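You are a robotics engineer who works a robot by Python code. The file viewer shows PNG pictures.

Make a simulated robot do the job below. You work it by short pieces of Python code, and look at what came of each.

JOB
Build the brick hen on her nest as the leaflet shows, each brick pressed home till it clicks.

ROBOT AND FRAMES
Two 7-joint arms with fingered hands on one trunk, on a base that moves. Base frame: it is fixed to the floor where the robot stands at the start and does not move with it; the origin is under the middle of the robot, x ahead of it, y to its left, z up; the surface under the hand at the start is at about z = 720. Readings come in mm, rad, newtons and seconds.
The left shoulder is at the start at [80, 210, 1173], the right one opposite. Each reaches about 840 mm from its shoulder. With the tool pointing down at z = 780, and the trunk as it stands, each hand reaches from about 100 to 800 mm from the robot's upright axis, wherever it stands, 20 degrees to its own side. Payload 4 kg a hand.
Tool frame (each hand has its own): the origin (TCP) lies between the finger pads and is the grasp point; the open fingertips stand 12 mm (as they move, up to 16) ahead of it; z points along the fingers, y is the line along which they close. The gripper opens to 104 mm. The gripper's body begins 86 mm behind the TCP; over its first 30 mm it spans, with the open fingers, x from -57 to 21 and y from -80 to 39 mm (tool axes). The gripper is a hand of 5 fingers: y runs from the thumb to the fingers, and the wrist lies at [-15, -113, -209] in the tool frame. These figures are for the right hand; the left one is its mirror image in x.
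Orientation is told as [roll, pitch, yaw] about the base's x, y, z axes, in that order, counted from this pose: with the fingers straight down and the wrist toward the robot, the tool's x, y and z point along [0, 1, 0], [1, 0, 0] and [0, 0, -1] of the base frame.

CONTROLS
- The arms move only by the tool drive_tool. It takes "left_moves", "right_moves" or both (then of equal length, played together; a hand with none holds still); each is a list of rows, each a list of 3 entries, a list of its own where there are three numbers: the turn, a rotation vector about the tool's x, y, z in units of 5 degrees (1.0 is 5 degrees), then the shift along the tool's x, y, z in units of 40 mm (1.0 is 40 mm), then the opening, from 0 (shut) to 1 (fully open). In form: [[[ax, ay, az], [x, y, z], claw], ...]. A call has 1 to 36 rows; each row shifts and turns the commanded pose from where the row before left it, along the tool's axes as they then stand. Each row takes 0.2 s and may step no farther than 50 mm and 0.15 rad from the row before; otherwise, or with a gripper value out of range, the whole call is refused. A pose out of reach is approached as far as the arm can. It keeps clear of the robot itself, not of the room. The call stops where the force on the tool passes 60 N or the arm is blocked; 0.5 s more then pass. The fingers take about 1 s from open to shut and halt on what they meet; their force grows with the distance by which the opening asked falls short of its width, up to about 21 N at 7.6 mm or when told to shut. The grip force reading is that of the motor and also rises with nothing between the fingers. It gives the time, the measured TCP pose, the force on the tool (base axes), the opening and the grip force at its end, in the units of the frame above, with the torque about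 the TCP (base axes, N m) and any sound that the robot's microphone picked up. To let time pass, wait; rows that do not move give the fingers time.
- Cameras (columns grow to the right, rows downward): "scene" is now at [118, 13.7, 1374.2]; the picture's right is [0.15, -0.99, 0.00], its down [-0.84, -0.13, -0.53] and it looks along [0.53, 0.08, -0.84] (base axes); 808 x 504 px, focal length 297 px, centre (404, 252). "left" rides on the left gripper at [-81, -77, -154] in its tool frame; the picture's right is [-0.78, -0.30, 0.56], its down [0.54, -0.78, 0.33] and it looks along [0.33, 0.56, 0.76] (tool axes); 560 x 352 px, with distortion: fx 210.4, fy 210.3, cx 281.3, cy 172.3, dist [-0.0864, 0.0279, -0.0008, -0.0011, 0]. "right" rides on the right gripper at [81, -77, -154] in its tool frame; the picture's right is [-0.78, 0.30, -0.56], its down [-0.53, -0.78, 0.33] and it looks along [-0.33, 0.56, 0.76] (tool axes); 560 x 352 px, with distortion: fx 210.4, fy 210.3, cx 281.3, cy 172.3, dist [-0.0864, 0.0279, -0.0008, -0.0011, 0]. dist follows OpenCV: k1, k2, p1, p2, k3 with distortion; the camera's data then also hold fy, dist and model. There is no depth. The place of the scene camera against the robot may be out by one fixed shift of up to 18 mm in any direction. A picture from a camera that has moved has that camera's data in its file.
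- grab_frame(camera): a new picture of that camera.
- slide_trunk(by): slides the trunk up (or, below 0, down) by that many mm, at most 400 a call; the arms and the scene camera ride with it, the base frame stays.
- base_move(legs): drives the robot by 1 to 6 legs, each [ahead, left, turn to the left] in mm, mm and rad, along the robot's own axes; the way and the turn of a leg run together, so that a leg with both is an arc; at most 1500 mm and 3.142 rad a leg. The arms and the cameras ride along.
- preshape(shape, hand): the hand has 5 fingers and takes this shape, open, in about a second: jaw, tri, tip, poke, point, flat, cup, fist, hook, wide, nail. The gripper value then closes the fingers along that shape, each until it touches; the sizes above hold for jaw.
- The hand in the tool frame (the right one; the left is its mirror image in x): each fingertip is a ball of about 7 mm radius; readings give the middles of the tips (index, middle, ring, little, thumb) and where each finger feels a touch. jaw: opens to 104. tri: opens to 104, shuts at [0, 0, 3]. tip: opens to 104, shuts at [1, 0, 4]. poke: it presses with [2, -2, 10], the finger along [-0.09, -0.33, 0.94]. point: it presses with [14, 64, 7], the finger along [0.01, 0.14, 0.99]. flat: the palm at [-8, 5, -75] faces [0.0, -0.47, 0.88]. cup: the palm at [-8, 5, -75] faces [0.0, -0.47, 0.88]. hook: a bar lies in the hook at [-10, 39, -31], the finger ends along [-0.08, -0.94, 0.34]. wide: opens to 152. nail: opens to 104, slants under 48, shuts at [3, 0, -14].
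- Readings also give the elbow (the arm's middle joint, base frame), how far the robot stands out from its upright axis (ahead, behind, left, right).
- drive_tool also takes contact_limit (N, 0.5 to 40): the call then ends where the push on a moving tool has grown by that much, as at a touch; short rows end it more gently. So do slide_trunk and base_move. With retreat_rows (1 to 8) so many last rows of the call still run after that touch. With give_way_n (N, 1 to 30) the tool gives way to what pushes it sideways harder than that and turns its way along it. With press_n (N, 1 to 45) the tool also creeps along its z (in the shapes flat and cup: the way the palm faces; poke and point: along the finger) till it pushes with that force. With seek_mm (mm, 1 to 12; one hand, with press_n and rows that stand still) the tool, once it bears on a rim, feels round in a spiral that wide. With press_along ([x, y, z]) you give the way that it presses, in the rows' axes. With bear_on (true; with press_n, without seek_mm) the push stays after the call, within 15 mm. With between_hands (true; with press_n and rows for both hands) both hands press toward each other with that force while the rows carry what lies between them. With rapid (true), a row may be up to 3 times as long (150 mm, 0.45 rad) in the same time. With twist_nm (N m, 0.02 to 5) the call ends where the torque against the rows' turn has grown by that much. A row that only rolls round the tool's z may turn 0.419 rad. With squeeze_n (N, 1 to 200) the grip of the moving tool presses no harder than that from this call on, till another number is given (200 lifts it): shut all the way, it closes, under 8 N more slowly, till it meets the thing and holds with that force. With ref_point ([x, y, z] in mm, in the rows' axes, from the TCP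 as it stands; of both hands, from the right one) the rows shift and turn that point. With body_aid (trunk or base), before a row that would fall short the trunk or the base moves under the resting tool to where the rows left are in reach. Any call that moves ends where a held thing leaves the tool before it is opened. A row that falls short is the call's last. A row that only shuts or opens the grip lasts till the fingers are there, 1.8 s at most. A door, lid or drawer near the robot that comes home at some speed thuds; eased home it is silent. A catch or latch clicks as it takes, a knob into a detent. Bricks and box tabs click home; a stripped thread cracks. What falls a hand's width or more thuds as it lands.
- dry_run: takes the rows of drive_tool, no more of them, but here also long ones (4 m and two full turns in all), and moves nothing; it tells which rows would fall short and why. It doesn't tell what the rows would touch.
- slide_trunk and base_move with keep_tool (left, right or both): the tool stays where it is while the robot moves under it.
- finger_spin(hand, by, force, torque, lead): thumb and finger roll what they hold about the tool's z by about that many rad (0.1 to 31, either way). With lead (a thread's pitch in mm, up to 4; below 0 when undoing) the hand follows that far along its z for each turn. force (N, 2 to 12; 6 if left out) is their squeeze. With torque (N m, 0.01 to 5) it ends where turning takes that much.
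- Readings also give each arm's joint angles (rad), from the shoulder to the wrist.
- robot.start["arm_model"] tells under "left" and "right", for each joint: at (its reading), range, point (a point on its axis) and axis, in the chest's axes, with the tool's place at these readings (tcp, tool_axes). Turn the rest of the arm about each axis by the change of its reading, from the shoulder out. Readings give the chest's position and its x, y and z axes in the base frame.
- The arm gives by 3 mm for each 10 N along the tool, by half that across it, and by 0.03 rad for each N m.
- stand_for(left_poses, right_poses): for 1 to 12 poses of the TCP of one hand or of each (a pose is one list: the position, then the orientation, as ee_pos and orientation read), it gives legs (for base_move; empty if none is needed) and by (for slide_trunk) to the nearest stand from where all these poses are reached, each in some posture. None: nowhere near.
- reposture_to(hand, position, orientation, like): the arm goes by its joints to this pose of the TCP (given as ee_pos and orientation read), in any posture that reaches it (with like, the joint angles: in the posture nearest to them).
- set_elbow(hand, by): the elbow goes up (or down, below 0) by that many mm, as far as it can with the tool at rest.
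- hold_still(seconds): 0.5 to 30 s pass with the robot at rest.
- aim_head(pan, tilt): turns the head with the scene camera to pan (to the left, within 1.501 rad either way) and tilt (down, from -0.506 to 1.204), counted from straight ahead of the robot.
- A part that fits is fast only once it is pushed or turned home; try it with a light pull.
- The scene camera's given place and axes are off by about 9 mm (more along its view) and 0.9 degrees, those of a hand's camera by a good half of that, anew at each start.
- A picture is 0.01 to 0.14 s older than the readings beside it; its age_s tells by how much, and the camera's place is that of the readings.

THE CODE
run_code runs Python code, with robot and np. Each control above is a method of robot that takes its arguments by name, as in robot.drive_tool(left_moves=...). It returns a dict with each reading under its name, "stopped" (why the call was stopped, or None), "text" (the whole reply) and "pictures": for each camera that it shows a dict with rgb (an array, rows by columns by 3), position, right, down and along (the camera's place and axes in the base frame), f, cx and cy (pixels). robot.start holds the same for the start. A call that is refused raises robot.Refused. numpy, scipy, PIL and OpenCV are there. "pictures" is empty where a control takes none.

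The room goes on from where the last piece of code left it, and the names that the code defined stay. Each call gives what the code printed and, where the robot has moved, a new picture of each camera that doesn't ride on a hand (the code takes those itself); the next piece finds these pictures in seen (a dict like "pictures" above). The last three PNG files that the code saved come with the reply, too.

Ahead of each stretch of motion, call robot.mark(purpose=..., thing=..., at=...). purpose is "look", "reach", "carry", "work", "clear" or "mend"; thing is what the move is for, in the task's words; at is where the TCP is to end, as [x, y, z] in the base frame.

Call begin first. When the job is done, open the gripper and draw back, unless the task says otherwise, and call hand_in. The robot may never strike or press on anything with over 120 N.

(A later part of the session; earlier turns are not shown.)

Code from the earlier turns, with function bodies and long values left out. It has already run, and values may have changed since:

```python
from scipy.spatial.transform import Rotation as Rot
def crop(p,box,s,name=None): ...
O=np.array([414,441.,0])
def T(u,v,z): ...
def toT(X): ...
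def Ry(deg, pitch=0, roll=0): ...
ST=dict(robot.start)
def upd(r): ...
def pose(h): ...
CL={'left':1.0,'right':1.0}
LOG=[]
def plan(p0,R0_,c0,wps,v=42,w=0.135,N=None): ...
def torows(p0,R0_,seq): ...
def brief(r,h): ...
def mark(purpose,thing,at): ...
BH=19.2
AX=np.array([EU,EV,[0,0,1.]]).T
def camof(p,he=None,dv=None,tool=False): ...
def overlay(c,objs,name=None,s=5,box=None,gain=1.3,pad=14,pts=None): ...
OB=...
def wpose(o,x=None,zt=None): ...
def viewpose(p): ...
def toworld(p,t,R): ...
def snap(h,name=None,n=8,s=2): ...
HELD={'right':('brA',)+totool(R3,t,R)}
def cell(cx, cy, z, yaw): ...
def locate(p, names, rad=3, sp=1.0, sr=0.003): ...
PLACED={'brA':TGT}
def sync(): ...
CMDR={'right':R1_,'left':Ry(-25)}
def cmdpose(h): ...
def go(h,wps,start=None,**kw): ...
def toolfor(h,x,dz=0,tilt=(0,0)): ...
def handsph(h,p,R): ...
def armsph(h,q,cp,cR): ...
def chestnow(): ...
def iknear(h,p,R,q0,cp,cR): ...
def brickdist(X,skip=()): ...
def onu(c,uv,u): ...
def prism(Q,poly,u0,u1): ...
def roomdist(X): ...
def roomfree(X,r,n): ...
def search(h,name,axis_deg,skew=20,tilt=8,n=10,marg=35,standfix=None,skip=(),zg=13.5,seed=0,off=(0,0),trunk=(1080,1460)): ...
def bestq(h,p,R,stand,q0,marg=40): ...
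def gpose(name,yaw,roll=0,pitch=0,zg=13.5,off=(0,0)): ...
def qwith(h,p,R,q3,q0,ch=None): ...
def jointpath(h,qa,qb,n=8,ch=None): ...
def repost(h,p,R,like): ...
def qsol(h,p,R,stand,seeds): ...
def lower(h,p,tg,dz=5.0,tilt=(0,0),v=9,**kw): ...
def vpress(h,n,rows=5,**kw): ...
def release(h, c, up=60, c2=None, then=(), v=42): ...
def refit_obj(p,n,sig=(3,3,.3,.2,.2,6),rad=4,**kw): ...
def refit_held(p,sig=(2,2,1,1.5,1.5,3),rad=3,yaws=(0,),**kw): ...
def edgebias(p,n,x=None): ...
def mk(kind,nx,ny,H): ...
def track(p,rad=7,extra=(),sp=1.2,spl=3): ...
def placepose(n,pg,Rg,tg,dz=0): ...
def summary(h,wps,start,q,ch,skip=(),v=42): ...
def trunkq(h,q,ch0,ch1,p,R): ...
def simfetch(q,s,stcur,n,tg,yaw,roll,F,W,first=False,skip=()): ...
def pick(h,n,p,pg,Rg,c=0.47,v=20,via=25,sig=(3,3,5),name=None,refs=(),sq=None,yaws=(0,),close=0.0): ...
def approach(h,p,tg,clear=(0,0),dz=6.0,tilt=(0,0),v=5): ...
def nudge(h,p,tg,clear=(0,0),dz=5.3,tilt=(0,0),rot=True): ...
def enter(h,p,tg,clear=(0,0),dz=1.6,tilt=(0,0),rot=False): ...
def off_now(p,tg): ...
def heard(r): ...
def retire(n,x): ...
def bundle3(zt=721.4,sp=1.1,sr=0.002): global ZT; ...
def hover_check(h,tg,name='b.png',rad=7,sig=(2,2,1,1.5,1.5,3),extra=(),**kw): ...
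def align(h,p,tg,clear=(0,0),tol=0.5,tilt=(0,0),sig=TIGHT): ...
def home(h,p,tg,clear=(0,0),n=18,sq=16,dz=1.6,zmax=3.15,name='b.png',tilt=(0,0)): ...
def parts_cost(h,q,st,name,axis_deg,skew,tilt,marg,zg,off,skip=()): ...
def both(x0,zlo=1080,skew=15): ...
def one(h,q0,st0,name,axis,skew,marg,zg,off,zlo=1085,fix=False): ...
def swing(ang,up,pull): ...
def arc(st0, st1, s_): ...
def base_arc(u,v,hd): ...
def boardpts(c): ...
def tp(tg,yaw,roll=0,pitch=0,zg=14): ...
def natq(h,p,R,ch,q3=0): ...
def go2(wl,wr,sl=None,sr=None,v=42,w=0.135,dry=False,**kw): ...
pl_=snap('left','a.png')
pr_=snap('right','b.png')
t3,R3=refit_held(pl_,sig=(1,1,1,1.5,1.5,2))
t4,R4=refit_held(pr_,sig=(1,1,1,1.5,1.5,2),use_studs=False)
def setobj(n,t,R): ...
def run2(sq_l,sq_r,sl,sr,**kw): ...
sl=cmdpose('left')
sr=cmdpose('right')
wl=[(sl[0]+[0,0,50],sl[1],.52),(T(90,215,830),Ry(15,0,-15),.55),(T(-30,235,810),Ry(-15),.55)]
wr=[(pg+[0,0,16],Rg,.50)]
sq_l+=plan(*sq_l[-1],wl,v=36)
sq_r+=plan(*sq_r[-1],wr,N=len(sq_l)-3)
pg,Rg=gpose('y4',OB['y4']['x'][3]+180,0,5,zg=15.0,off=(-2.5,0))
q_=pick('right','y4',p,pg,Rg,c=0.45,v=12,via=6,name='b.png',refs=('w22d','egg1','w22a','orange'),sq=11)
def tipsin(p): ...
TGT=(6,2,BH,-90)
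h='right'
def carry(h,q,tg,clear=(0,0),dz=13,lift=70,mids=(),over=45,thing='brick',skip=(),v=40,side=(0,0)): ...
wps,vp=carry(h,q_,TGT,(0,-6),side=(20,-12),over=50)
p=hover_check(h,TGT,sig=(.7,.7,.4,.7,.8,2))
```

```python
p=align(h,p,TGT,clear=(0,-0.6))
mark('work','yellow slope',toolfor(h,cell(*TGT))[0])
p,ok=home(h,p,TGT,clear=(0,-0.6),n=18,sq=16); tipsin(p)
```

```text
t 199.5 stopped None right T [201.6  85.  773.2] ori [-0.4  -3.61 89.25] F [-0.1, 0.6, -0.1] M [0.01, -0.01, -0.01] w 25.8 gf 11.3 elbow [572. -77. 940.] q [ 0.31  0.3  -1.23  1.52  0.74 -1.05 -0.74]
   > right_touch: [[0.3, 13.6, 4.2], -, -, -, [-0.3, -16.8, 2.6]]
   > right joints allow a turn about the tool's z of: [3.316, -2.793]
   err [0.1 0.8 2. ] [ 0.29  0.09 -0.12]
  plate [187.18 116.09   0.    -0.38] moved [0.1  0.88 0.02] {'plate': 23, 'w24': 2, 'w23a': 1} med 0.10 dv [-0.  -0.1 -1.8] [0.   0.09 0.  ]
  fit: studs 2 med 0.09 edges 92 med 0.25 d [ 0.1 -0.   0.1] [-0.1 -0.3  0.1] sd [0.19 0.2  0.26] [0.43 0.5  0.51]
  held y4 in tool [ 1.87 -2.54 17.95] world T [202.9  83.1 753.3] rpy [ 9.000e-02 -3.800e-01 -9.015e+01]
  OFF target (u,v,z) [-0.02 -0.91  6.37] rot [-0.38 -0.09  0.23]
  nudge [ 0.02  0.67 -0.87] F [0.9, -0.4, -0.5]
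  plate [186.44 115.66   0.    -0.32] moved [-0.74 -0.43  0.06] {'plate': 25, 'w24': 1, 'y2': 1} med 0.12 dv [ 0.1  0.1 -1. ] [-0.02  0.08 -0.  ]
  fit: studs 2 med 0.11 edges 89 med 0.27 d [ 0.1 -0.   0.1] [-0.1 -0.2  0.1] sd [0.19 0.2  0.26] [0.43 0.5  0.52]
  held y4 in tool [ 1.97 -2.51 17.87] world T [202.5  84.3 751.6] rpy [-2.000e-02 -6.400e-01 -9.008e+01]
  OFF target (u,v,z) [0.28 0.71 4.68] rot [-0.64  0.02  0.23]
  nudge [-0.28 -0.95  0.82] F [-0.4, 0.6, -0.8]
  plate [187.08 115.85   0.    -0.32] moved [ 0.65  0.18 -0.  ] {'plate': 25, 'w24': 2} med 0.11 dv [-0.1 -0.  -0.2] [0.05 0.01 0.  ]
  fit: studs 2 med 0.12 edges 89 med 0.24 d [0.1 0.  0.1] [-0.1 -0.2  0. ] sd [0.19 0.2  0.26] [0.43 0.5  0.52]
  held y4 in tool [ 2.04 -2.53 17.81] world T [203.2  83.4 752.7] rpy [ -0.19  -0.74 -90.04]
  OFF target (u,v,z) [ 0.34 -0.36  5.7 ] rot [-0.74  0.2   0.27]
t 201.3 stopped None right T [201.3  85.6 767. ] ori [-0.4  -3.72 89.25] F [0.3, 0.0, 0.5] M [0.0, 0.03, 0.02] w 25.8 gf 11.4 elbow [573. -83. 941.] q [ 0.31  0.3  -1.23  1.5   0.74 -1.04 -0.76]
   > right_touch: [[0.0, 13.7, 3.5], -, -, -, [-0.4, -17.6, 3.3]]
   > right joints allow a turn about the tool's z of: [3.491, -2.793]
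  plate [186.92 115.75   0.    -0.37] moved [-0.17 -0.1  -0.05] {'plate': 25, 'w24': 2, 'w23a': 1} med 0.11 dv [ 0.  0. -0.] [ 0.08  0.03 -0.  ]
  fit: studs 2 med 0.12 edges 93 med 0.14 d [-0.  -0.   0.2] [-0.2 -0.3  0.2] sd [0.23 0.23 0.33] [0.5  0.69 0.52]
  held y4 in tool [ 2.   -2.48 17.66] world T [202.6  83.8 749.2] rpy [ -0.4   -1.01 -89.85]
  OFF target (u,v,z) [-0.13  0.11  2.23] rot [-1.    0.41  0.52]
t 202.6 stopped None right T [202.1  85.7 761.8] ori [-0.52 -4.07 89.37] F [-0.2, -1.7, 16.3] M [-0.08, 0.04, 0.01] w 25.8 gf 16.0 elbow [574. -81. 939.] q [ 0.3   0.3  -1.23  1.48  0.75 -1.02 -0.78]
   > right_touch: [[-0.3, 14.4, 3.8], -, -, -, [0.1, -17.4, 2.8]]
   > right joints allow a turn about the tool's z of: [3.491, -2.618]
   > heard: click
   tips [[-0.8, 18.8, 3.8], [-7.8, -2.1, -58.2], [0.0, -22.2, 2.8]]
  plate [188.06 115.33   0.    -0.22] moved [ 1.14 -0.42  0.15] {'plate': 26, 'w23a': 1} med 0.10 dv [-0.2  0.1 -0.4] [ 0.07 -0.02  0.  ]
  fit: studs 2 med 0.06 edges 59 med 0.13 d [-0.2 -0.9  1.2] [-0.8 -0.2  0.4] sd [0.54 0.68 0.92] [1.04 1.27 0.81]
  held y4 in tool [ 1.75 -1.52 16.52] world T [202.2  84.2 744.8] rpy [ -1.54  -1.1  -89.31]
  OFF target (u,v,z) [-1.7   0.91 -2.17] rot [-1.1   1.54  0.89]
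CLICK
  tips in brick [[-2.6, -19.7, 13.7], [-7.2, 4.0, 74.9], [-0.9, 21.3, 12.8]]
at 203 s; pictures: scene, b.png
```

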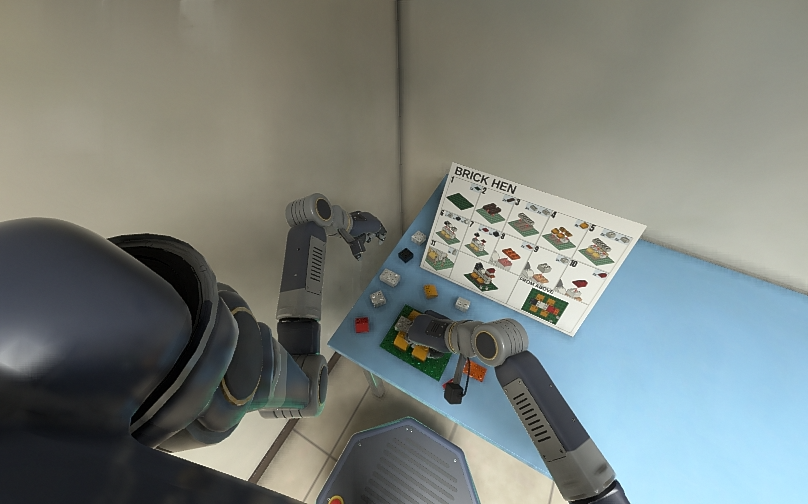

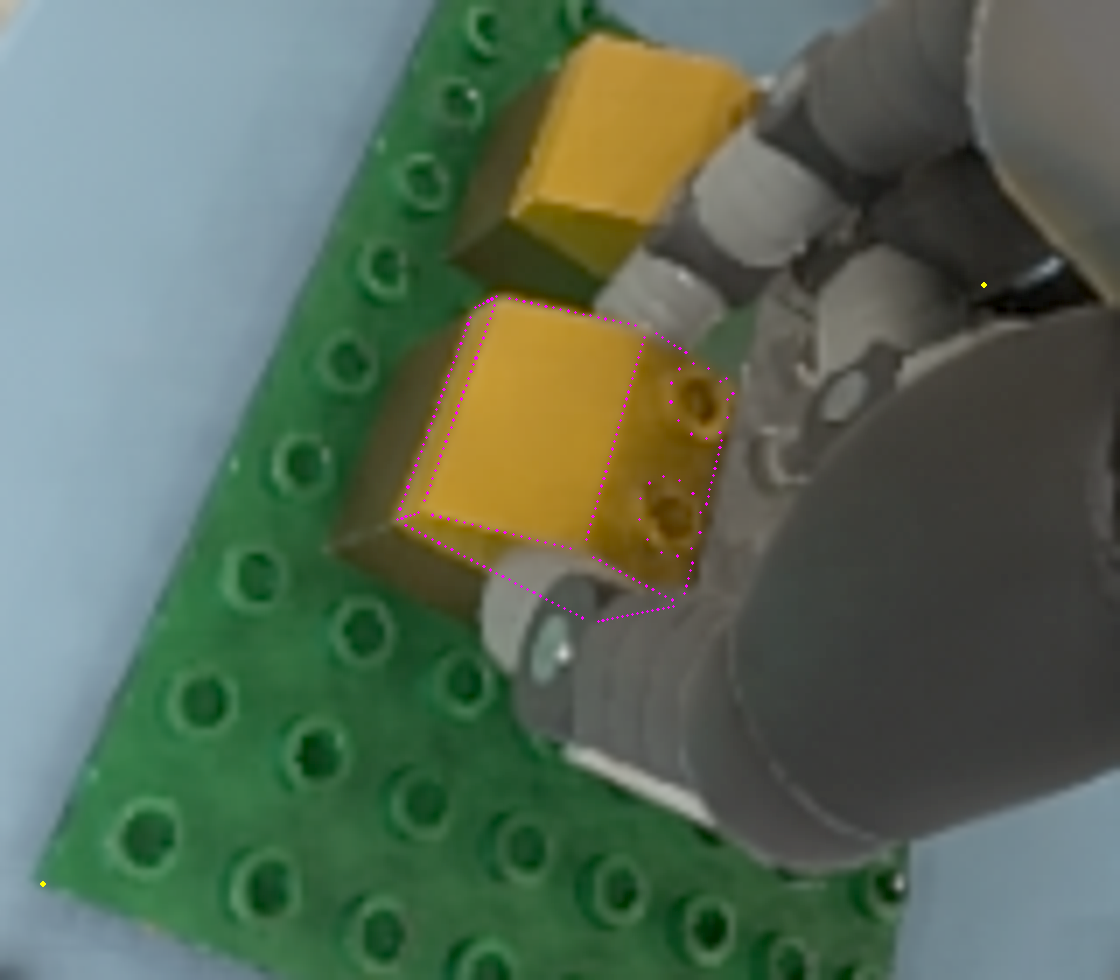

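```python
def handgap(h,pR,other=None):
    o='left' if h=='right' else 'right'; A,ra=handsph(h,*pR); B,rb,_,_,_=armsph(o,np.array(ST[o+'_joint angles']),*chestnow()) if other is None else handsph(o,*other)+(0,0,0)
    return (np.linalg.norm(A[:,None]-B[None],axis=2)-ra[:,None]-rb[None]).min()
PLACED['y4']=TGT; sync()
pg,Rg=gpose('y3',OB['y3']['x'][3],0,5,zg=15.0,off=(-2.5,0))
then=[(T(180,180,830),Ry(65,5),.5),(pg+[0,0,70],Rg,.5),(pg+[0,0,26],Rg,.5)]
s=pose('right'); summary('right',[(s[0]+[0,0,55],s[1],0)]+then,s,np.array(ST['right_joint angles']),chestnow(),['y4','y1','y3','w24']); print(handgap('right',(pg,Rg)),handgap('right',(pg+[0,0,70],Rg)))
mark('reach','yellow slope',pg)
release('right',0.335,55,0.42,then=then)
p=snap('right','a.png'); locate(p,['plate','wsl','w22c','blk','w23b','w22b','rsl'],rad=4,sp=1.5); refit_obj(p,'y3',rad=5)
overlay(camof(p),[(OB['y3']['m'],wpose(OB['y3']))],'b.png',s=8,pad=35,gain=1.3)
```

```text
err 0 leaf 50 wall 319 brick 21 body 125 lim 0.90(j6) step 0.19 q [-0.23  0.6  -0.92  1.06  0.23 -0.77  0.36] el [507.   4. 977.]
86.42683464795519 62.63146298408235
t 206.1 stopped None right T [148.  243.  763.4] ori [ 0.17 -4.81 43.19] F [-0.1, 0.5, 0.0] M [0.01, -0.01, 0.0] w 51.3 gf 0.0 elbow [508.   5. 971.] q [-0.22  0.59 -0.92  1.09  0.22 -0.78  0.36]
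   > right joints allow a turn about the tool's z of: [1.571, -1.396]
{'plate': 9, 'wsl': 2, 'w22c': 2, 'blk': 4, 'w23b': 6, 'w22b': 4, 'rsl': 0}
{'plate': 9, 'wsl': 2, 'w22c': 2, 'blk': 4, 'w23b': 6, 'w22b': 4, 'rsl': 0}
  located: n 27 med 0.28 dv [ 0.8 -0.1  1.4] [0.08 0.37 0.37]
  fit: studs 2 med 0.12 edges 131 med 0.20 d [0.1 0.1 0.1] [ 0.   0.  -0.5] sd [0.18 0.22 0.29] [0.19 0.19 0.61]
   y3 [149.1 244.3   0.   43. ] was [149.1 244.1   0.   43.5]
at 206 s; pictures: scene, a.png, b.png
```

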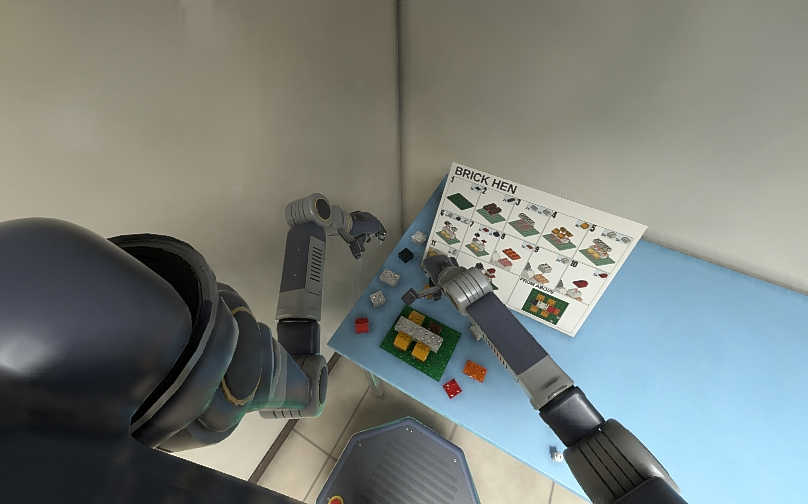

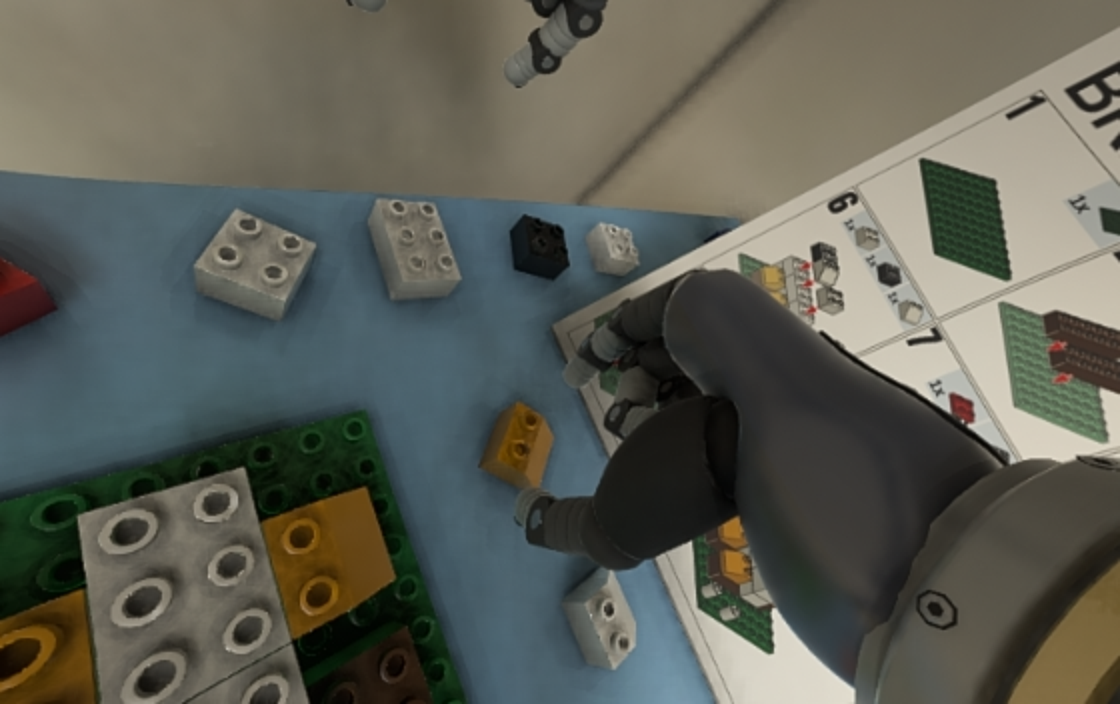

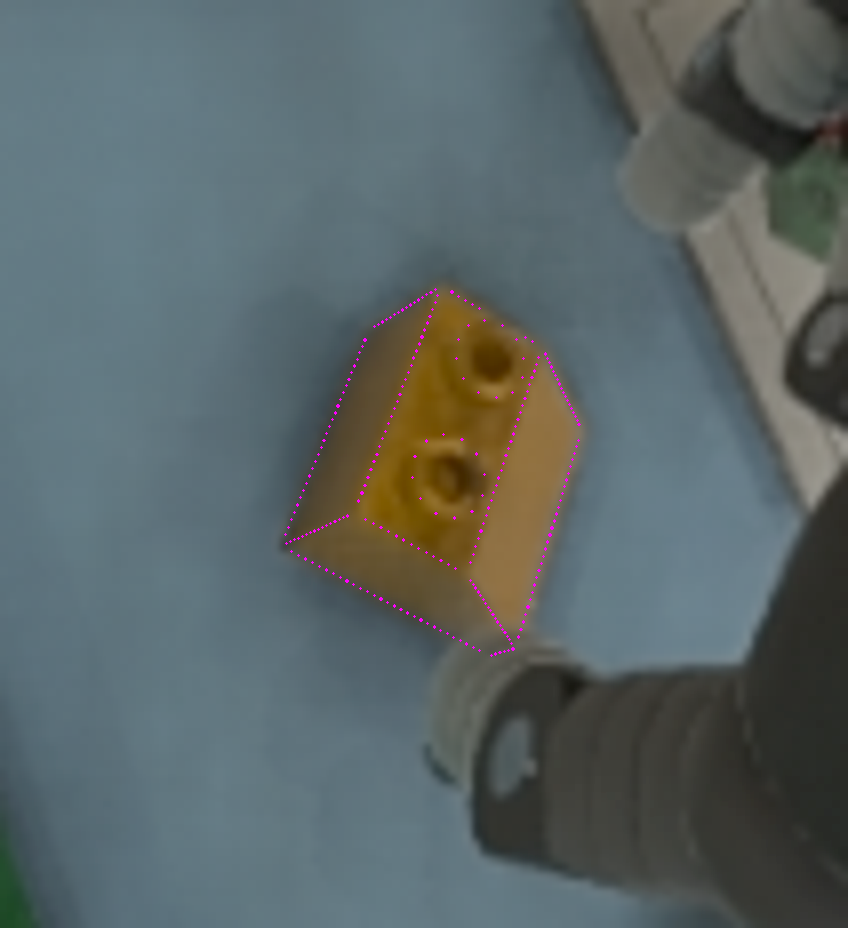

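```python
pg,Rg=gpose('y3',OB['y3']['x'][3],0,5,zg=15.0,off=(-2.5,0)); X3=OB['y3']['x'].copy()
q_=pick('right','y3',p,pg,Rg,c=0.45,v=14,via=10,name='a.png',refs=('wsl','blk','w23b','w22b'),sq=11); tipsin(q_)
TGT=(6,6,BH,90)
wps,vp=carry(h,q_,TGT,(0,6),side=(0,14),over=40,lift=60)
mark('carry','yellow slope',toolfor(h,cell(*TGT))[0])
go(h,wps,start=vp,v=36)
p=hover_check(h,TGT,sig=(.7,.7,.4,.7,.8,2)); tipsin(p)
```

```text
t 207.2 stopped None right T [146.6 242.8 740.4] ori [-0.46 -4.53 42.79] F [0.7, 0.4, 0.0] M [0.01, 0.0, -0.01] w 45.9 gf 0.0 elbow [503.   2. 974.] q [-0.26  0.59 -0.92  1.    0.19 -0.71  0.4 ]
   > right joints allow a turn about the tool's z of: [1.396, -1.222]
t 208.9 stopped None right T [146.8 243.  740.6] ori [-0.46 -4.53 42.79] F [-0.7, 0.3, -0.7] M [0.0, -0.05, 0.0] w 28.0 gf 11.2 elbow [503.   2. 974.] q [-0.26  0.59 -0.92  1.    0.19 -0.71  0.4 ]
   > right_touch: [[-0.1, 14.4, 2.8], -, -, -, [-0.3, -17.4, 3.2]]
   > right joints allow a turn about the tool's z of: [1.396, -1.222]
   tips [[-0.1, 19.1, 3.8], [-8.9, -3.1, -54.0], [-24.9, -6.6, -60.6], [-35.8, -6.8, -66.7], [-0.6, -22.5, 3.3]]
{'wsl': 2, 'blk': 4, 'w23b': 6, 'w22b': 4}
{'wsl': 2, 'blk': 4, 'w23b': 6, 'w22b': 4}
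  located: n 16 med 0.22 dv [-0.3 -0.4 -1.2] [ 0.03  0.01 -0.06]
  fit: studs 2 med 0.08 edges 102 med 0.27 d [-0.  -0.6  0.2] [ 0.5 -0.4 -0.5] sd [0.27 0.36 0.38] [0.53 0.43 0.69]
  held y3 in tool [-2.9  -2.49 17.76] world T [149.5 243.8 721.5] rpy [ 0.5 -0.4 42.5]
  tips in brick [[-2.9, 20.5, 15.4], [5.9, -5.7, 71.5], [-2.2, -21.0, 13.0]]
    err 0 leaf 49 wall 319 brick 14 body 124 lim 0.92(j6) step 0.21 q [ 0.16  0.5  -1.09  1.31  0.95 -1.04 -0.84] el [566. -21. 963.]
    brick clearance (np.float64(6.699955870749482), 'w24', array([203., 150., 778.]))
t 211.6 stopped None right T [204.1 149.6 776.2] ori [ 0.   -4.01 90.11] F [0.7, 0.7, 0.0] M [0.02, -0.02, -0.04] w 27.9 gf 11.2 elbow [571. -20. 965.] q [ 0.18  0.51 -1.12  1.32  0.96 -1.03 -0.83]
   > right_touch: [[0.4, 15.2, 3.4], -, -, -, [0.1, -16.5, 2.6]]
   > right joints allow a turn about the tool's z of: [3.665, -2.269]
   err [ 1.2 -0.8 -1.6] [ 0.05  0.08 -0.14]
  plate [186.96 115.2    0.    -0.44] moved [-1.1  -0.13 -0.22] {'plate': 27, 'w24': 8, 'w23a': 6, 'y1': 2, 'y2': 2, 'y4': 2} med 0.11 dv [0.2 0.  0.4] [-0.04  0.03  0.  ]
  fit: studs 2 med 0.03 edges 102 med 0.40 d [-0.  -0.1  0.2] [0.6 0.2 0.4] sd [0.26 0.32 0.35] [0.52 0.46 0.64]
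  held y3 in tool [-2.86 -2.61 17.56] world T [205.7 152.4 758.9] rpy [ 0.55  0.31 90.28]
  OFF target (u,v,z) [ 2.48  5.36 11.92] rot [-0.3   0.55  0.72]
  tips in brick [[-2.8, 20.8, 15.0], [6.1, -4.2, 74.5], [-2.4, -20.7, 13.0]]
at 212 s; pictures: scene, a.png, b.png
```

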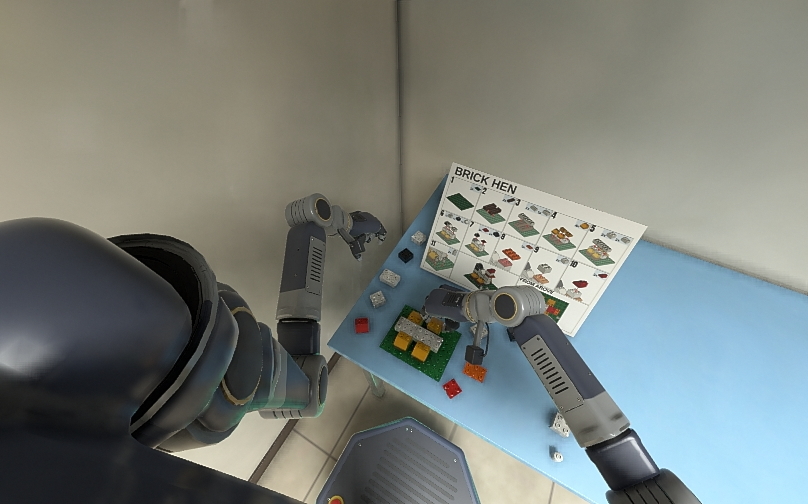

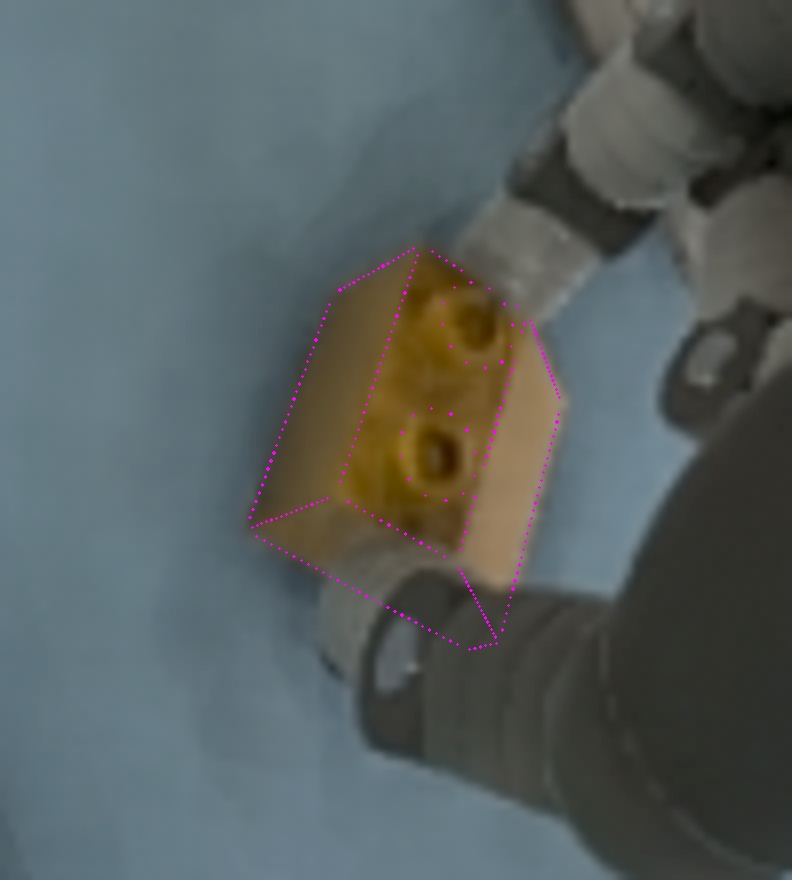

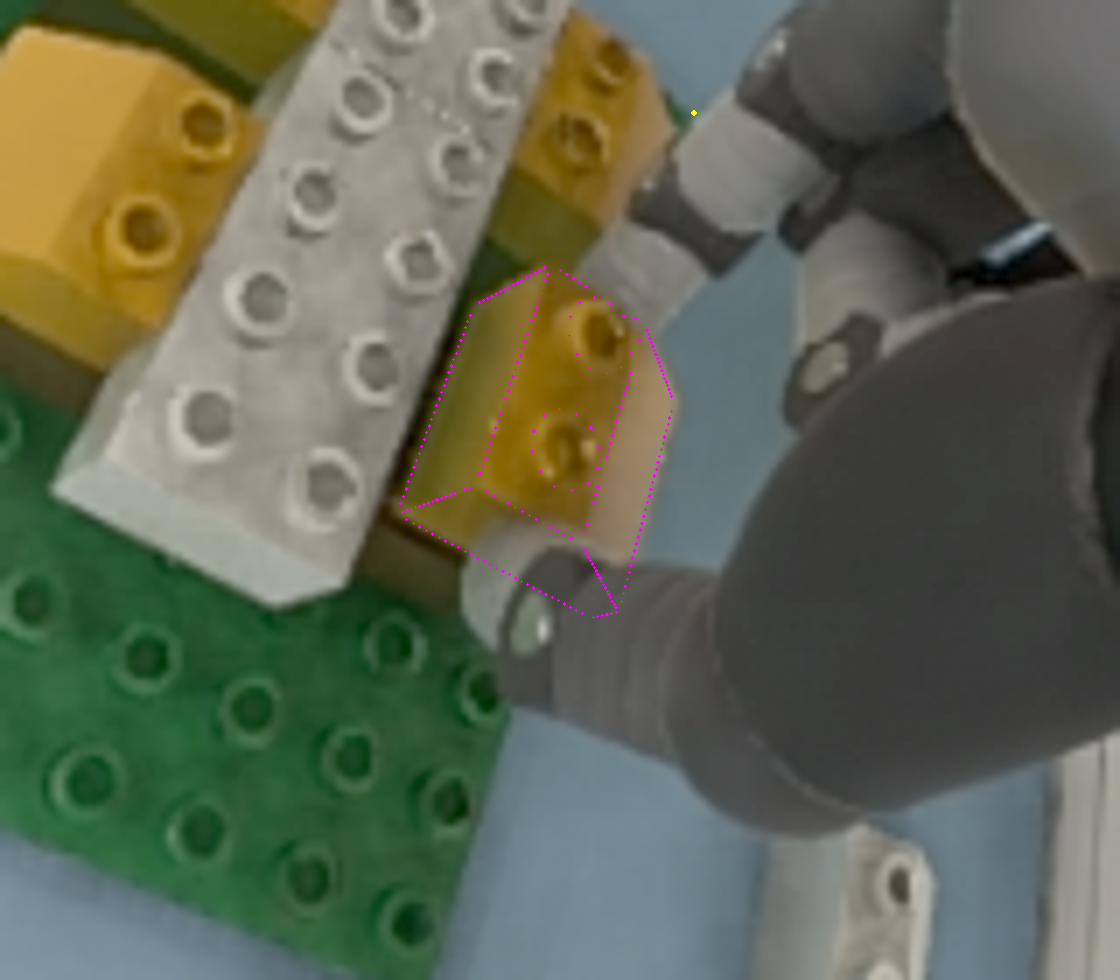

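```python
p=align(h,p,TGT,clear=(0,0.6),tol=0.55)
mark('work','yellow slope',toolfor(h,cell(*TGT))[0])
p,ok=home(h,p,TGT,clear=(0,0.6),n=18,sq=16); tipsin(p)
```

```text
t 212.4 stopped None right T [201.7 144.9 771.8] ori [-0.46 -3.72 89.54] F [-0.3, 0.2, -0.2] M [0.04, 0.01, 0.03] w 27.9 gf 10.6 elbow [569. -21. 963.] q [ 0.18  0.49 -1.13  1.33  0.93 -1.01 -0.82]
   > right_touch: [[-0.3, 14.7, 2.7], -, -, -, [-0.5, -17.3, 4.1]]
   > right joints allow a turn about the tool's z of: [3.665, -2.269]
   err [0.1 0.2 1.2] [-0.23 -0.18 -0.12]
  plate [187.33 115.14   0.    -0.53] moved [ 0.37 -0.06 -0.09] {'plate': 27, 'w24': 7, 'w23a': 6, 'y1': 2, 'y2': 2, 'y4': 2} med 0.10 dv [-0.1  0.  -0.9] [ 0.1   0.04 -0.  ]
  fit: studs 2 med 0.08 edges 71 med 0.21 d [0.2 0.  0.1] [ 0.1 -0.4 -0.1] sd [0.21 0.23 0.26] [0.41 0.39 0.6 ]
  held y3 in tool [-3.02 -2.6  17.47] world T [203.1 148.1 753.3] rpy [ 0.37 -0.72 89.56]
  OFF target (u,v,z) [-0.49  1.11  6.39] rot [0.72 0.36 0.09]
  nudge [ 0.49 -0.87 -0.89] F [-0.2, -0.7, 0.0]
  plate [188.08 114.8    0.    -0.33] moved [ 0.76 -0.34  0.19] {'plate': 27, 'w24': 8, 'w23a': 6, 'y1': 2, 'y2': 2, 'y4': 2} med 0.09 dv [-0.1  0.1 -0.4] [-0.01 -0.02 -0.  ]
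  fit: studs 2 med 0.06 edges 64 med 0.19 d [0.1 0.  0.1] [ 0.  -0.1  0.1] sd [0.21 0.23 0.26] [0.41 0.39 0.63]
  held y3 in tool [-3.16 -2.58 17.42] world T [204.  147.2 752.7] rpy [ 0.32 -0.87 89.82]
  OFF target (u,v,z) [-0.24  0.47  5.69] rot [0.87 0.32 0.15]
t 213.7 stopped None right T [201.6 143.6 768. ] ori [-0.52 -3.84 89.54] F [0.8, 0.3, 2.7] M [0.01, -0.03, -0.02] w 27.5 gf 11.1 elbow [567. -28. 959.] q [ 0.18  0.48 -1.13  1.32  0.92 -1.   -0.83]
   > right_touch: [[-0.7, 15.4, 3.4], -, -, -, [0.2, -16.8, 2.3]]
   > right joints allow a turn about the tool's z of: [3.665, -2.269]
  plate [187.04 114.71   0.    -0.49] moved [-1.05 -0.09 -0.15] {'plate': 27, 'w24': 8, 'w23a': 6, 'y1': 2, 'y2': 2, 'y4': 2} med 0.10 dv [ 0.2  0.  -1.1] [0.18 0.1  0.  ]
  fit: studs 2 med 0.24 edges 64 med 0.20 d [0.3 0.2 0.2] [-0.1 -0.8 -0.4] sd [0.26 0.29 0.34] [0.48 0.49 0.66]
  held y3 in tool [-3.43 -2.36 17.22] world T [202.9 147.2 749.6] rpy [ 0.47 -1.77 89.29]
  OFF target (u,v,z) [-0.36  0.65  2.65] rot [ 1.78  0.45 -0.21]
t 214.9 stopped None right T [201.7 146.2 762.4] ori [-0.4  -3.84 89.43] F [-3.1, -2.5, 17.7] M [-0.07, 0.05, -0.02] w 28.0 gf 16.4 elbow [570. -29. 960.] q [ 0.17  0.48 -1.13  1.3   0.94 -0.98 -0.84]
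   > right_touch: [[-0.9, 15.1, 2.3], -, -, -, [-0.6, -17.2, 2.3]]
   > right joints allow a turn about the tool's z of: [3.665, -1.92]
   > heard: click
   tips [[0.2, 19.4, 3.0], [-9.3, -2.2, -57.0], [-1.1, -22.0, 2.1]]
  plate [187.18 116.61   0.    -0.35] moved [0.14 1.9  0.14] {'plate': 27, 'w24': 8, 'w23a': 5, 'y1': 2, 'y2': 2, 'y4': 2} med 0.11 dv [-0.  -0.3 -0.8] [0.13 0.16 0.  ]
  fit: studs 2 med 0.07 edges 43 med 0.10 d [0.3 0.4 1.3] [ 0.2  0.7 -0. ] sd [0.72 0.85 1.18] [0.84 0.6  0.98]
  held y3 in tool [-3.75 -1.86 15.98] world T [202.4 149.8 745.6] rpy [ 0.7  -0.92 89.18]
  OFF target (u,v,z) [-0.93  1.26 -1.37] rot [ 0.93  0.69 -0.46]
CLICK
  tips in brick [[-3.9, 20.5, 14.2], [6.1, -4.5, 72.8], [-2.5, -20.9, 12.7]]
at 215 s; pictures: scene, b.png
```

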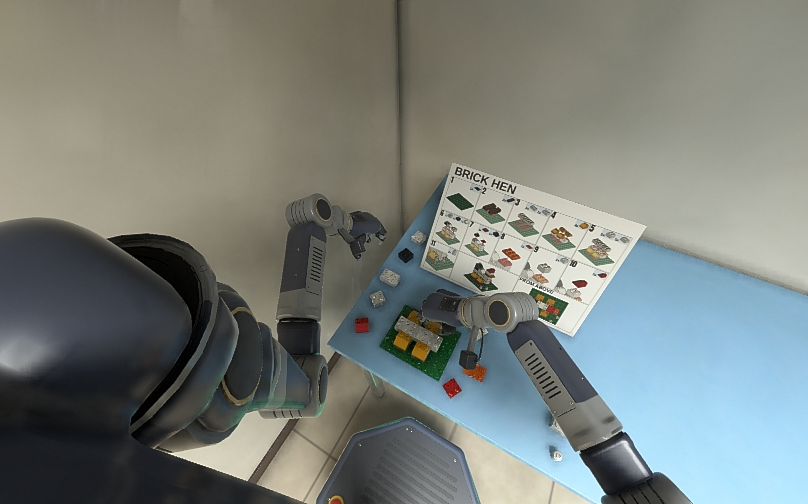

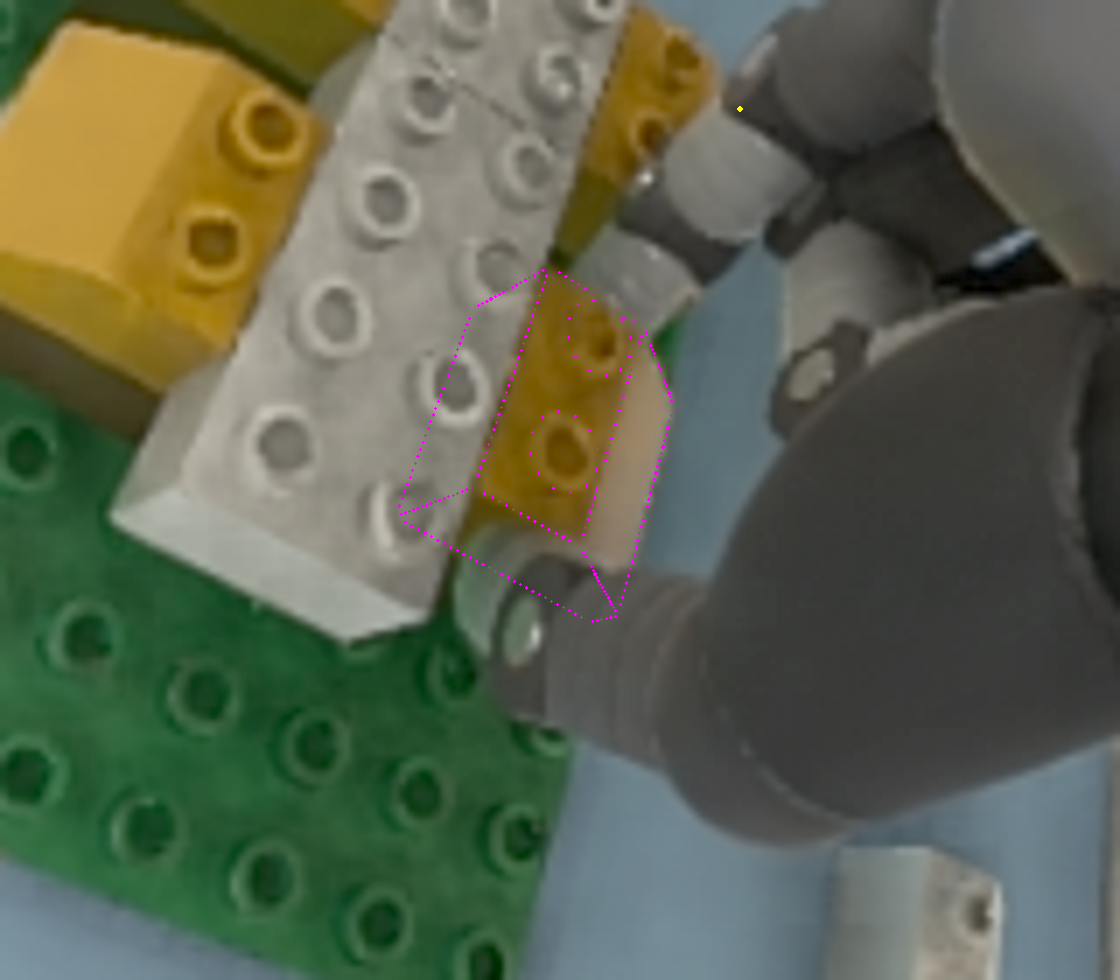

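```python
PLACED['y3']=TGT; sync()
def relseq(h,c,up=55,c2=None,then=(),v=42,N=None,shift=(0,0)):
    pc,Rc=cmdpose(h); pa_=pose(h)[0]; seq=[]
    if pa_[2]-pc[2]>3: seq.append((np.r_[pc[:2],pa_[2]-1.5],Rc,CL[h]))
    pb=np.r_[(pc[:2]+pa_[:2])/2,pa_[2]]+AX@[shift[0],shift[1],0]
    seq+=[(pb,Rc,c),(pb+[0,0,1],Rc,c),(pb+[0,0,10],Rc,c)]
    wps=[(pb+[0,0,up],Rc,c if c2 is None else c2)]+list(then)
    summary(h,wps,seq[-1][:2],np.array(ST[h+'_joint angles']),chestnow(),list(PLACED)+['plate'])
    return (pc,Rc),seq+plan(seq[-1][0],Rc,c,wps,v)
def swap(h,c,then,owps,up=55,c2=None,delay=0,v=42,shift=(0,0),dry=False):
    # one hand lets go and leaves while the other one sets out
    o='left' if h=='right' else 'right'; s,sq=relseq(h,c,up,c2,then,v,shift=shift); so=cmdpose(o)
    owps=[(a,b,CL[o] if cc is None else cc) for a,b,cc in owps]
    summary(o,owps,so,np.array(ST[o+'_joint angles']),chestnow(),[HELD[o][0]] if OB[HELD[o][0]].get('held') else [])
    n0=len(plan(*so,CL[o],owps,v)); sqo=[(so[0],so[1],CL[o])]*delay+plan(*so,CL[o],owps,v,N=max(n0,len(sq)-delay))
    N=max(len(sq),len(sqo)); sq=sq+[sq[-1]]*(N-len(sq)); sqo=sqo+[sqo[-1]]*(N-len(sqo))
    q={k:np.array(ST[k+'_joint angles']) for k in (h,o)}; ch=chestnow(); gap=1e9
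    for a,b in zip(sq,sqo):
        q[h]=iknear(h,a[0],a[1],q[h],*ch); q[o]=iknear(o,b[0],b[1],q[o],*ch); A,ra=armsph(h,q[h],*ch)[:2]; B,rb=armsph(o,q[o],*ch)[:2]
        gap=min(gap,(np.linalg.norm(A[:,None]-B[None],axis=2)-ra[:,None]-rb[None]).min())
    print('  rows',N,'gap between arms %.0f'%gap)
    if dry: return
    assert gap>15
    return run2(*((sq,sqo,s,so) if h=='left' else (sqo,sq,so,s)))
pgL,RgL=gpose('w23b',OB['w23b']['x'][3],zg=14.5); pgR,RgR=gpose('w22d',OB['w22d']['x'][3]+90,zg=13.5)
mark('reach','white 2x3 brick',pgL)
upd(robot.preshape(shape='tri',hand='left')); CL['left']=1.0
swap('right',0.345,[(T(400,130,835),Ry(87),.5),(pgR+[0,0,75],RgR,.5),(pgR+[0,0,32],RgR,.5)],[(pgL+[0,0,65],RgL,.55),(pgL+[0,0,28],RgL,.5)],c2=0.42)
p=snap('left','a.png'); locate(p,['plate','wsl','w22c','blk','w22a','w24','w23a'],rad=4,sp=1.5); refit_obj(p,'w23b',rad=4); print(p['tips'])
```

```text
err 0 leaf 150 wall 366 brick 34 body 89 lim 0.14(j6) step 0.16 q [ 1.34  0.   -0.95  1.67  0.64 -1.83 -1.74] el [ 523. -172.  929.]
    err 0 leaf 67 wall 114 brick 32 body 97 lim 0.71(j6) step 0.19 q [ 0.55  0.03 -0.22  1.63  0.26 -1.07 -0.43] el [ 111. -167.  928.]
  rows 15 gap between arms 86
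t 219.4 stopped None left T [ 31.9 224.4 766.5] ori [ 0.34  0.06 -2.7 ] F [-0.2, 0.2, 0.6] M [0.0, -0.01, -0.02] w 52.1 gf 0.0 elbow [ 113. -170.  928.] q [ 0.55  0.02 -0.21  1.65  0.26 -1.07 -0.45]
   > left joints allow a turn about the tool's z of: [2.967, -3.491]
   > right joints allow a turn about the tool's z of: [1.92, -3.142]
t 219.4 stopped None right T [520.3  97.4 768.6] ori [ 0.4   0.17 84.33] F [-0.1, -0.2, 0.3] M [-0.01, 0.01, -0.05] w 50.8 gf 0.0 elbow [ 518. -170.  930.] q [ 1.37 -0.   -0.97  1.67  0.63 -1.84 -1.75]
   > left joints allow a turn about the tool's z of: [2.967, -3.491]
   > right joints allow a turn about the tool's z of: [1.92, -3.142]
{'plate': 13, 'wsl': 2, 'w22c': 4, 'blk': 3, 'w22a': 0, 'w24': 0, 'w23a': 3}
{'plate': 13, 'wsl': 2, 'w22c': 4, 'blk': 3, 'w22a': 0, 'w24': 0, 'w23a': 3}
  located: n 25 med 0.12 dv [ 1.3 -0.2  0.7] [ 0.2  -0.01  0.21]
  fit: studs 6 med 0.06 edges 151 med 0.11 d [0.3 1.  0.1] [-0.   0.   0.5] sd [0.17 0.14 0.27] [0.19 0.19 0.29]
   w23b [ 32.6 226.9   0.   -1.6] was [ 32.2 225.9   0.   -2.1]
[[ -9.7  34.6   4.4]
 [  8.9  32.8   4.4]
 [ 24.7  -7.  -54.5]
 [ 35.7  -8.  -62.2]
 [ -0.7 -34.4   2.7]]
at 219 s; pictures: scene, a.png
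```

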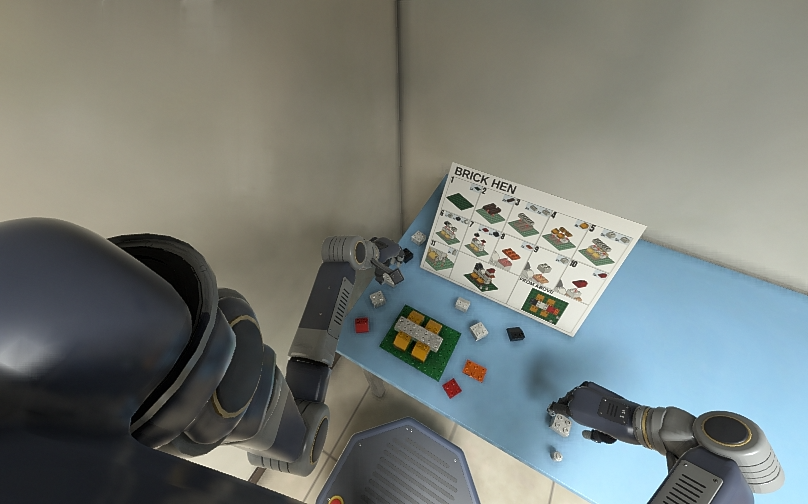

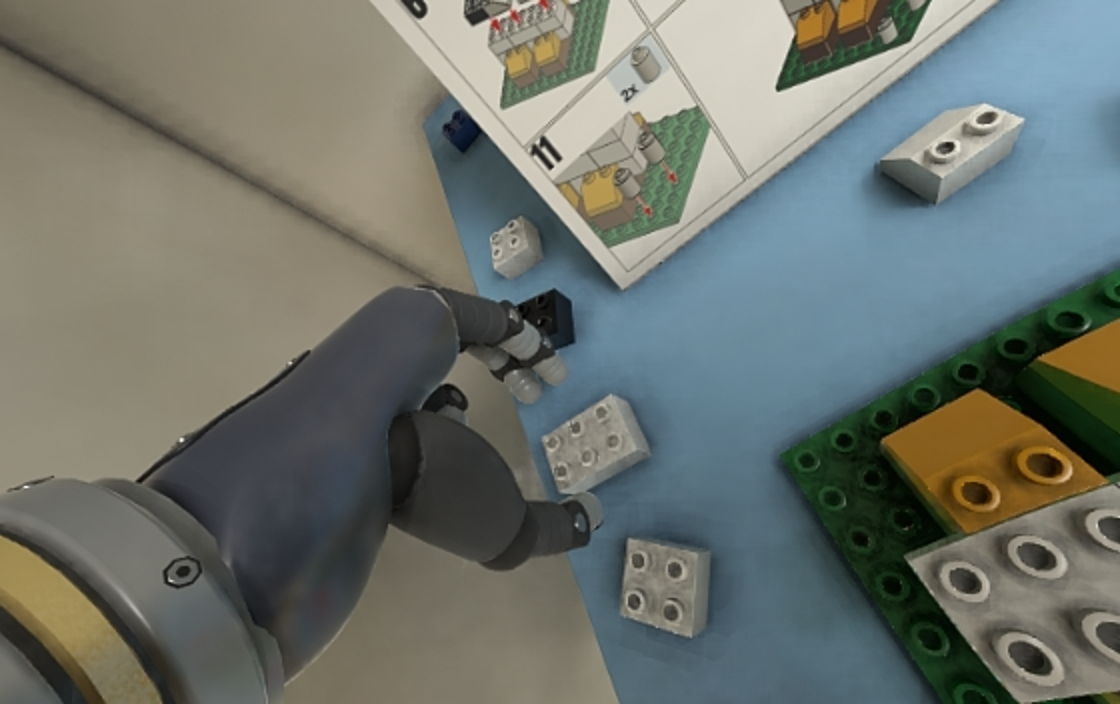

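```python
h='left'; n='w23b'; X0=OB[n]['x'].copy()
pg,Rg=gpose(n,OB[n]['x'][3],zg=15.0)
q_=pick(h,n,p,pg,Rg,c=0.46,v=14,via=10,name='a.png',refs=('wsl','w22b','w22c','plate'),sq=200); tipsin(q_); retire(n,X0)
TGT=(4.5,4,2*BH,0)
wps,vp=carry(h,q_,TGT,(0,0),dz=11,side=(-15,10),over=45,lift=75)
mark('carry','white 2x3 brick',toolfor(h,cell(*TGT))[0])
go(h,wps,start=vp,v=36)
p=hover_check(h,TGT,sig=(.7,.7,.4,.7,.8,2)); tipsin(p)
```

```text
t 220.5 stopped None left T [ 31.7 227.3 737.5] ori [ 0.11  0.23 -1.9 ] F [-0.4, 0.1, -0.1] M [0.01, 0.0, -0.03] w 47.2 gf 0.2 elbow [ 113. -169.  930.] q [ 0.54  0.01 -0.2   1.56  0.26 -0.97 -0.45]
   > left joints allow a turn about the tool's z of: [2.967, -3.142]
t 221.8 stopped None left T [ 32.7 226.9 738.8] ori [ 0.23  0.11 -1.9 ] F [0.5, -0.1, 0.2] M [-0.01, 0.0, -0.03] w 25.6 gf 20.8 elbow [ 113. -169.  930.] q [ 0.54  0.01 -0.2   1.56  0.26 -0.97 -0.46]
   > left_touch: [[-9.2, 12.7, 4.0], [9.4, 14.0, 4.0], -, -, [0.2, -17.9, 3.0]]
   > left joints allow a turn about the tool's z of: [2.967, -3.142]
   tips [[-9.9, 18.4, 4.0], [9.3, 19.1, 4.5], [24.9, -7.4, -57.5], [36.1, -8.1, -63.1], [-0.6, -22.9, 2.8]]
{'wsl': 2, 'w22b': 4, 'w22c': 4, 'plate': 12}
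{'wsl': 2, 'w22b': 2, 'w22c': 4, 'plate': 12}
  located: n 20 med 0.15 dv [-0.7  0.   0.4] [0.23 0.27 0.31]
  fit: studs 5 med 0.11 edges 94 med 0.14 d [-0.5 -1.6  0.1] [-0.2  0.2 -2.7] sd [0.25 0.26 0.34] [0.47 0.43 0.37]
  held w23b in tool [-0.22 -1.74 17.72] world T [ 32.  225.3 721.4] rpy [-0.19  0.18 -4.34]
  tips in brick [[8.8, 20.5, 13.8], [-10.4, 20.3, 13.4], [1.5, -21.2, 14.8]]
    err 0 leaf 63 wall 183 brick 27 body -0 lim 0.44(j4) step 0.15 q [ 0.36 -0.45 -0.49  2.03 -0.29 -0.98  0.13] el [ 153. -295.  968.]
    brick clearance (np.float64(7.249999999999911), 'w23a', array([179., 118., 795.]))
t 224.1 stopped None left T [177.3 117.5 794.7] ori [-0.11  0.34  2.05] F [-0.7, 0.2, 0.6] M [0.0, -0.01, -0.03] w 22.4 gf 20.9 elbow [ 151. -295.  963.] q [ 0.35 -0.45 -0.48  2.04 -0.27 -1.    0.12]
   > left_touch: [[-8.6, 13.3, 4.2], [8.0, 13.8, 3.6], -, -, [-0.5, -17.6, 3.3]]
   > left joints allow a turn about the tool's z of: [2.094, -2.269]
   err [-1.7 -0.8 -0.2] [ 0.63 -0.43  0.35]
  plate [185.89 116.33   0.    -0.52] moved [-1.28 -0.28 -0.16] {'plate': 29, 'w24': 4, 'y4': 2, 'y3': 1} med 0.09 dv [ 0.2  0.  -0.3] [0.01 0.05 0.  ]
  fit: studs 5 med 0.06 edges 93 med 0.16 d [ 1.   0.4 -0.1] [-0.4  0.3  2.2] sd [0.24 0.23 0.33] [0.47 0.43 0.36]
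  held w23b in tool [-1.24 -1.43 17.84] world T [178.8 116.1 776.6] rpy [-1.06 -0.07  1.46]
  OFF target (u,v,z) [ 0.89 -0.32 10.42] rot [-1.06 -0.08  1.97]
  tips in brick [[8.5, 19.7, 14.1], [-9.3, 20.2, 13.9], [-0.1, -21.0, 15.0]]
at 224 s; pictures: scene, a.png, b.png
```

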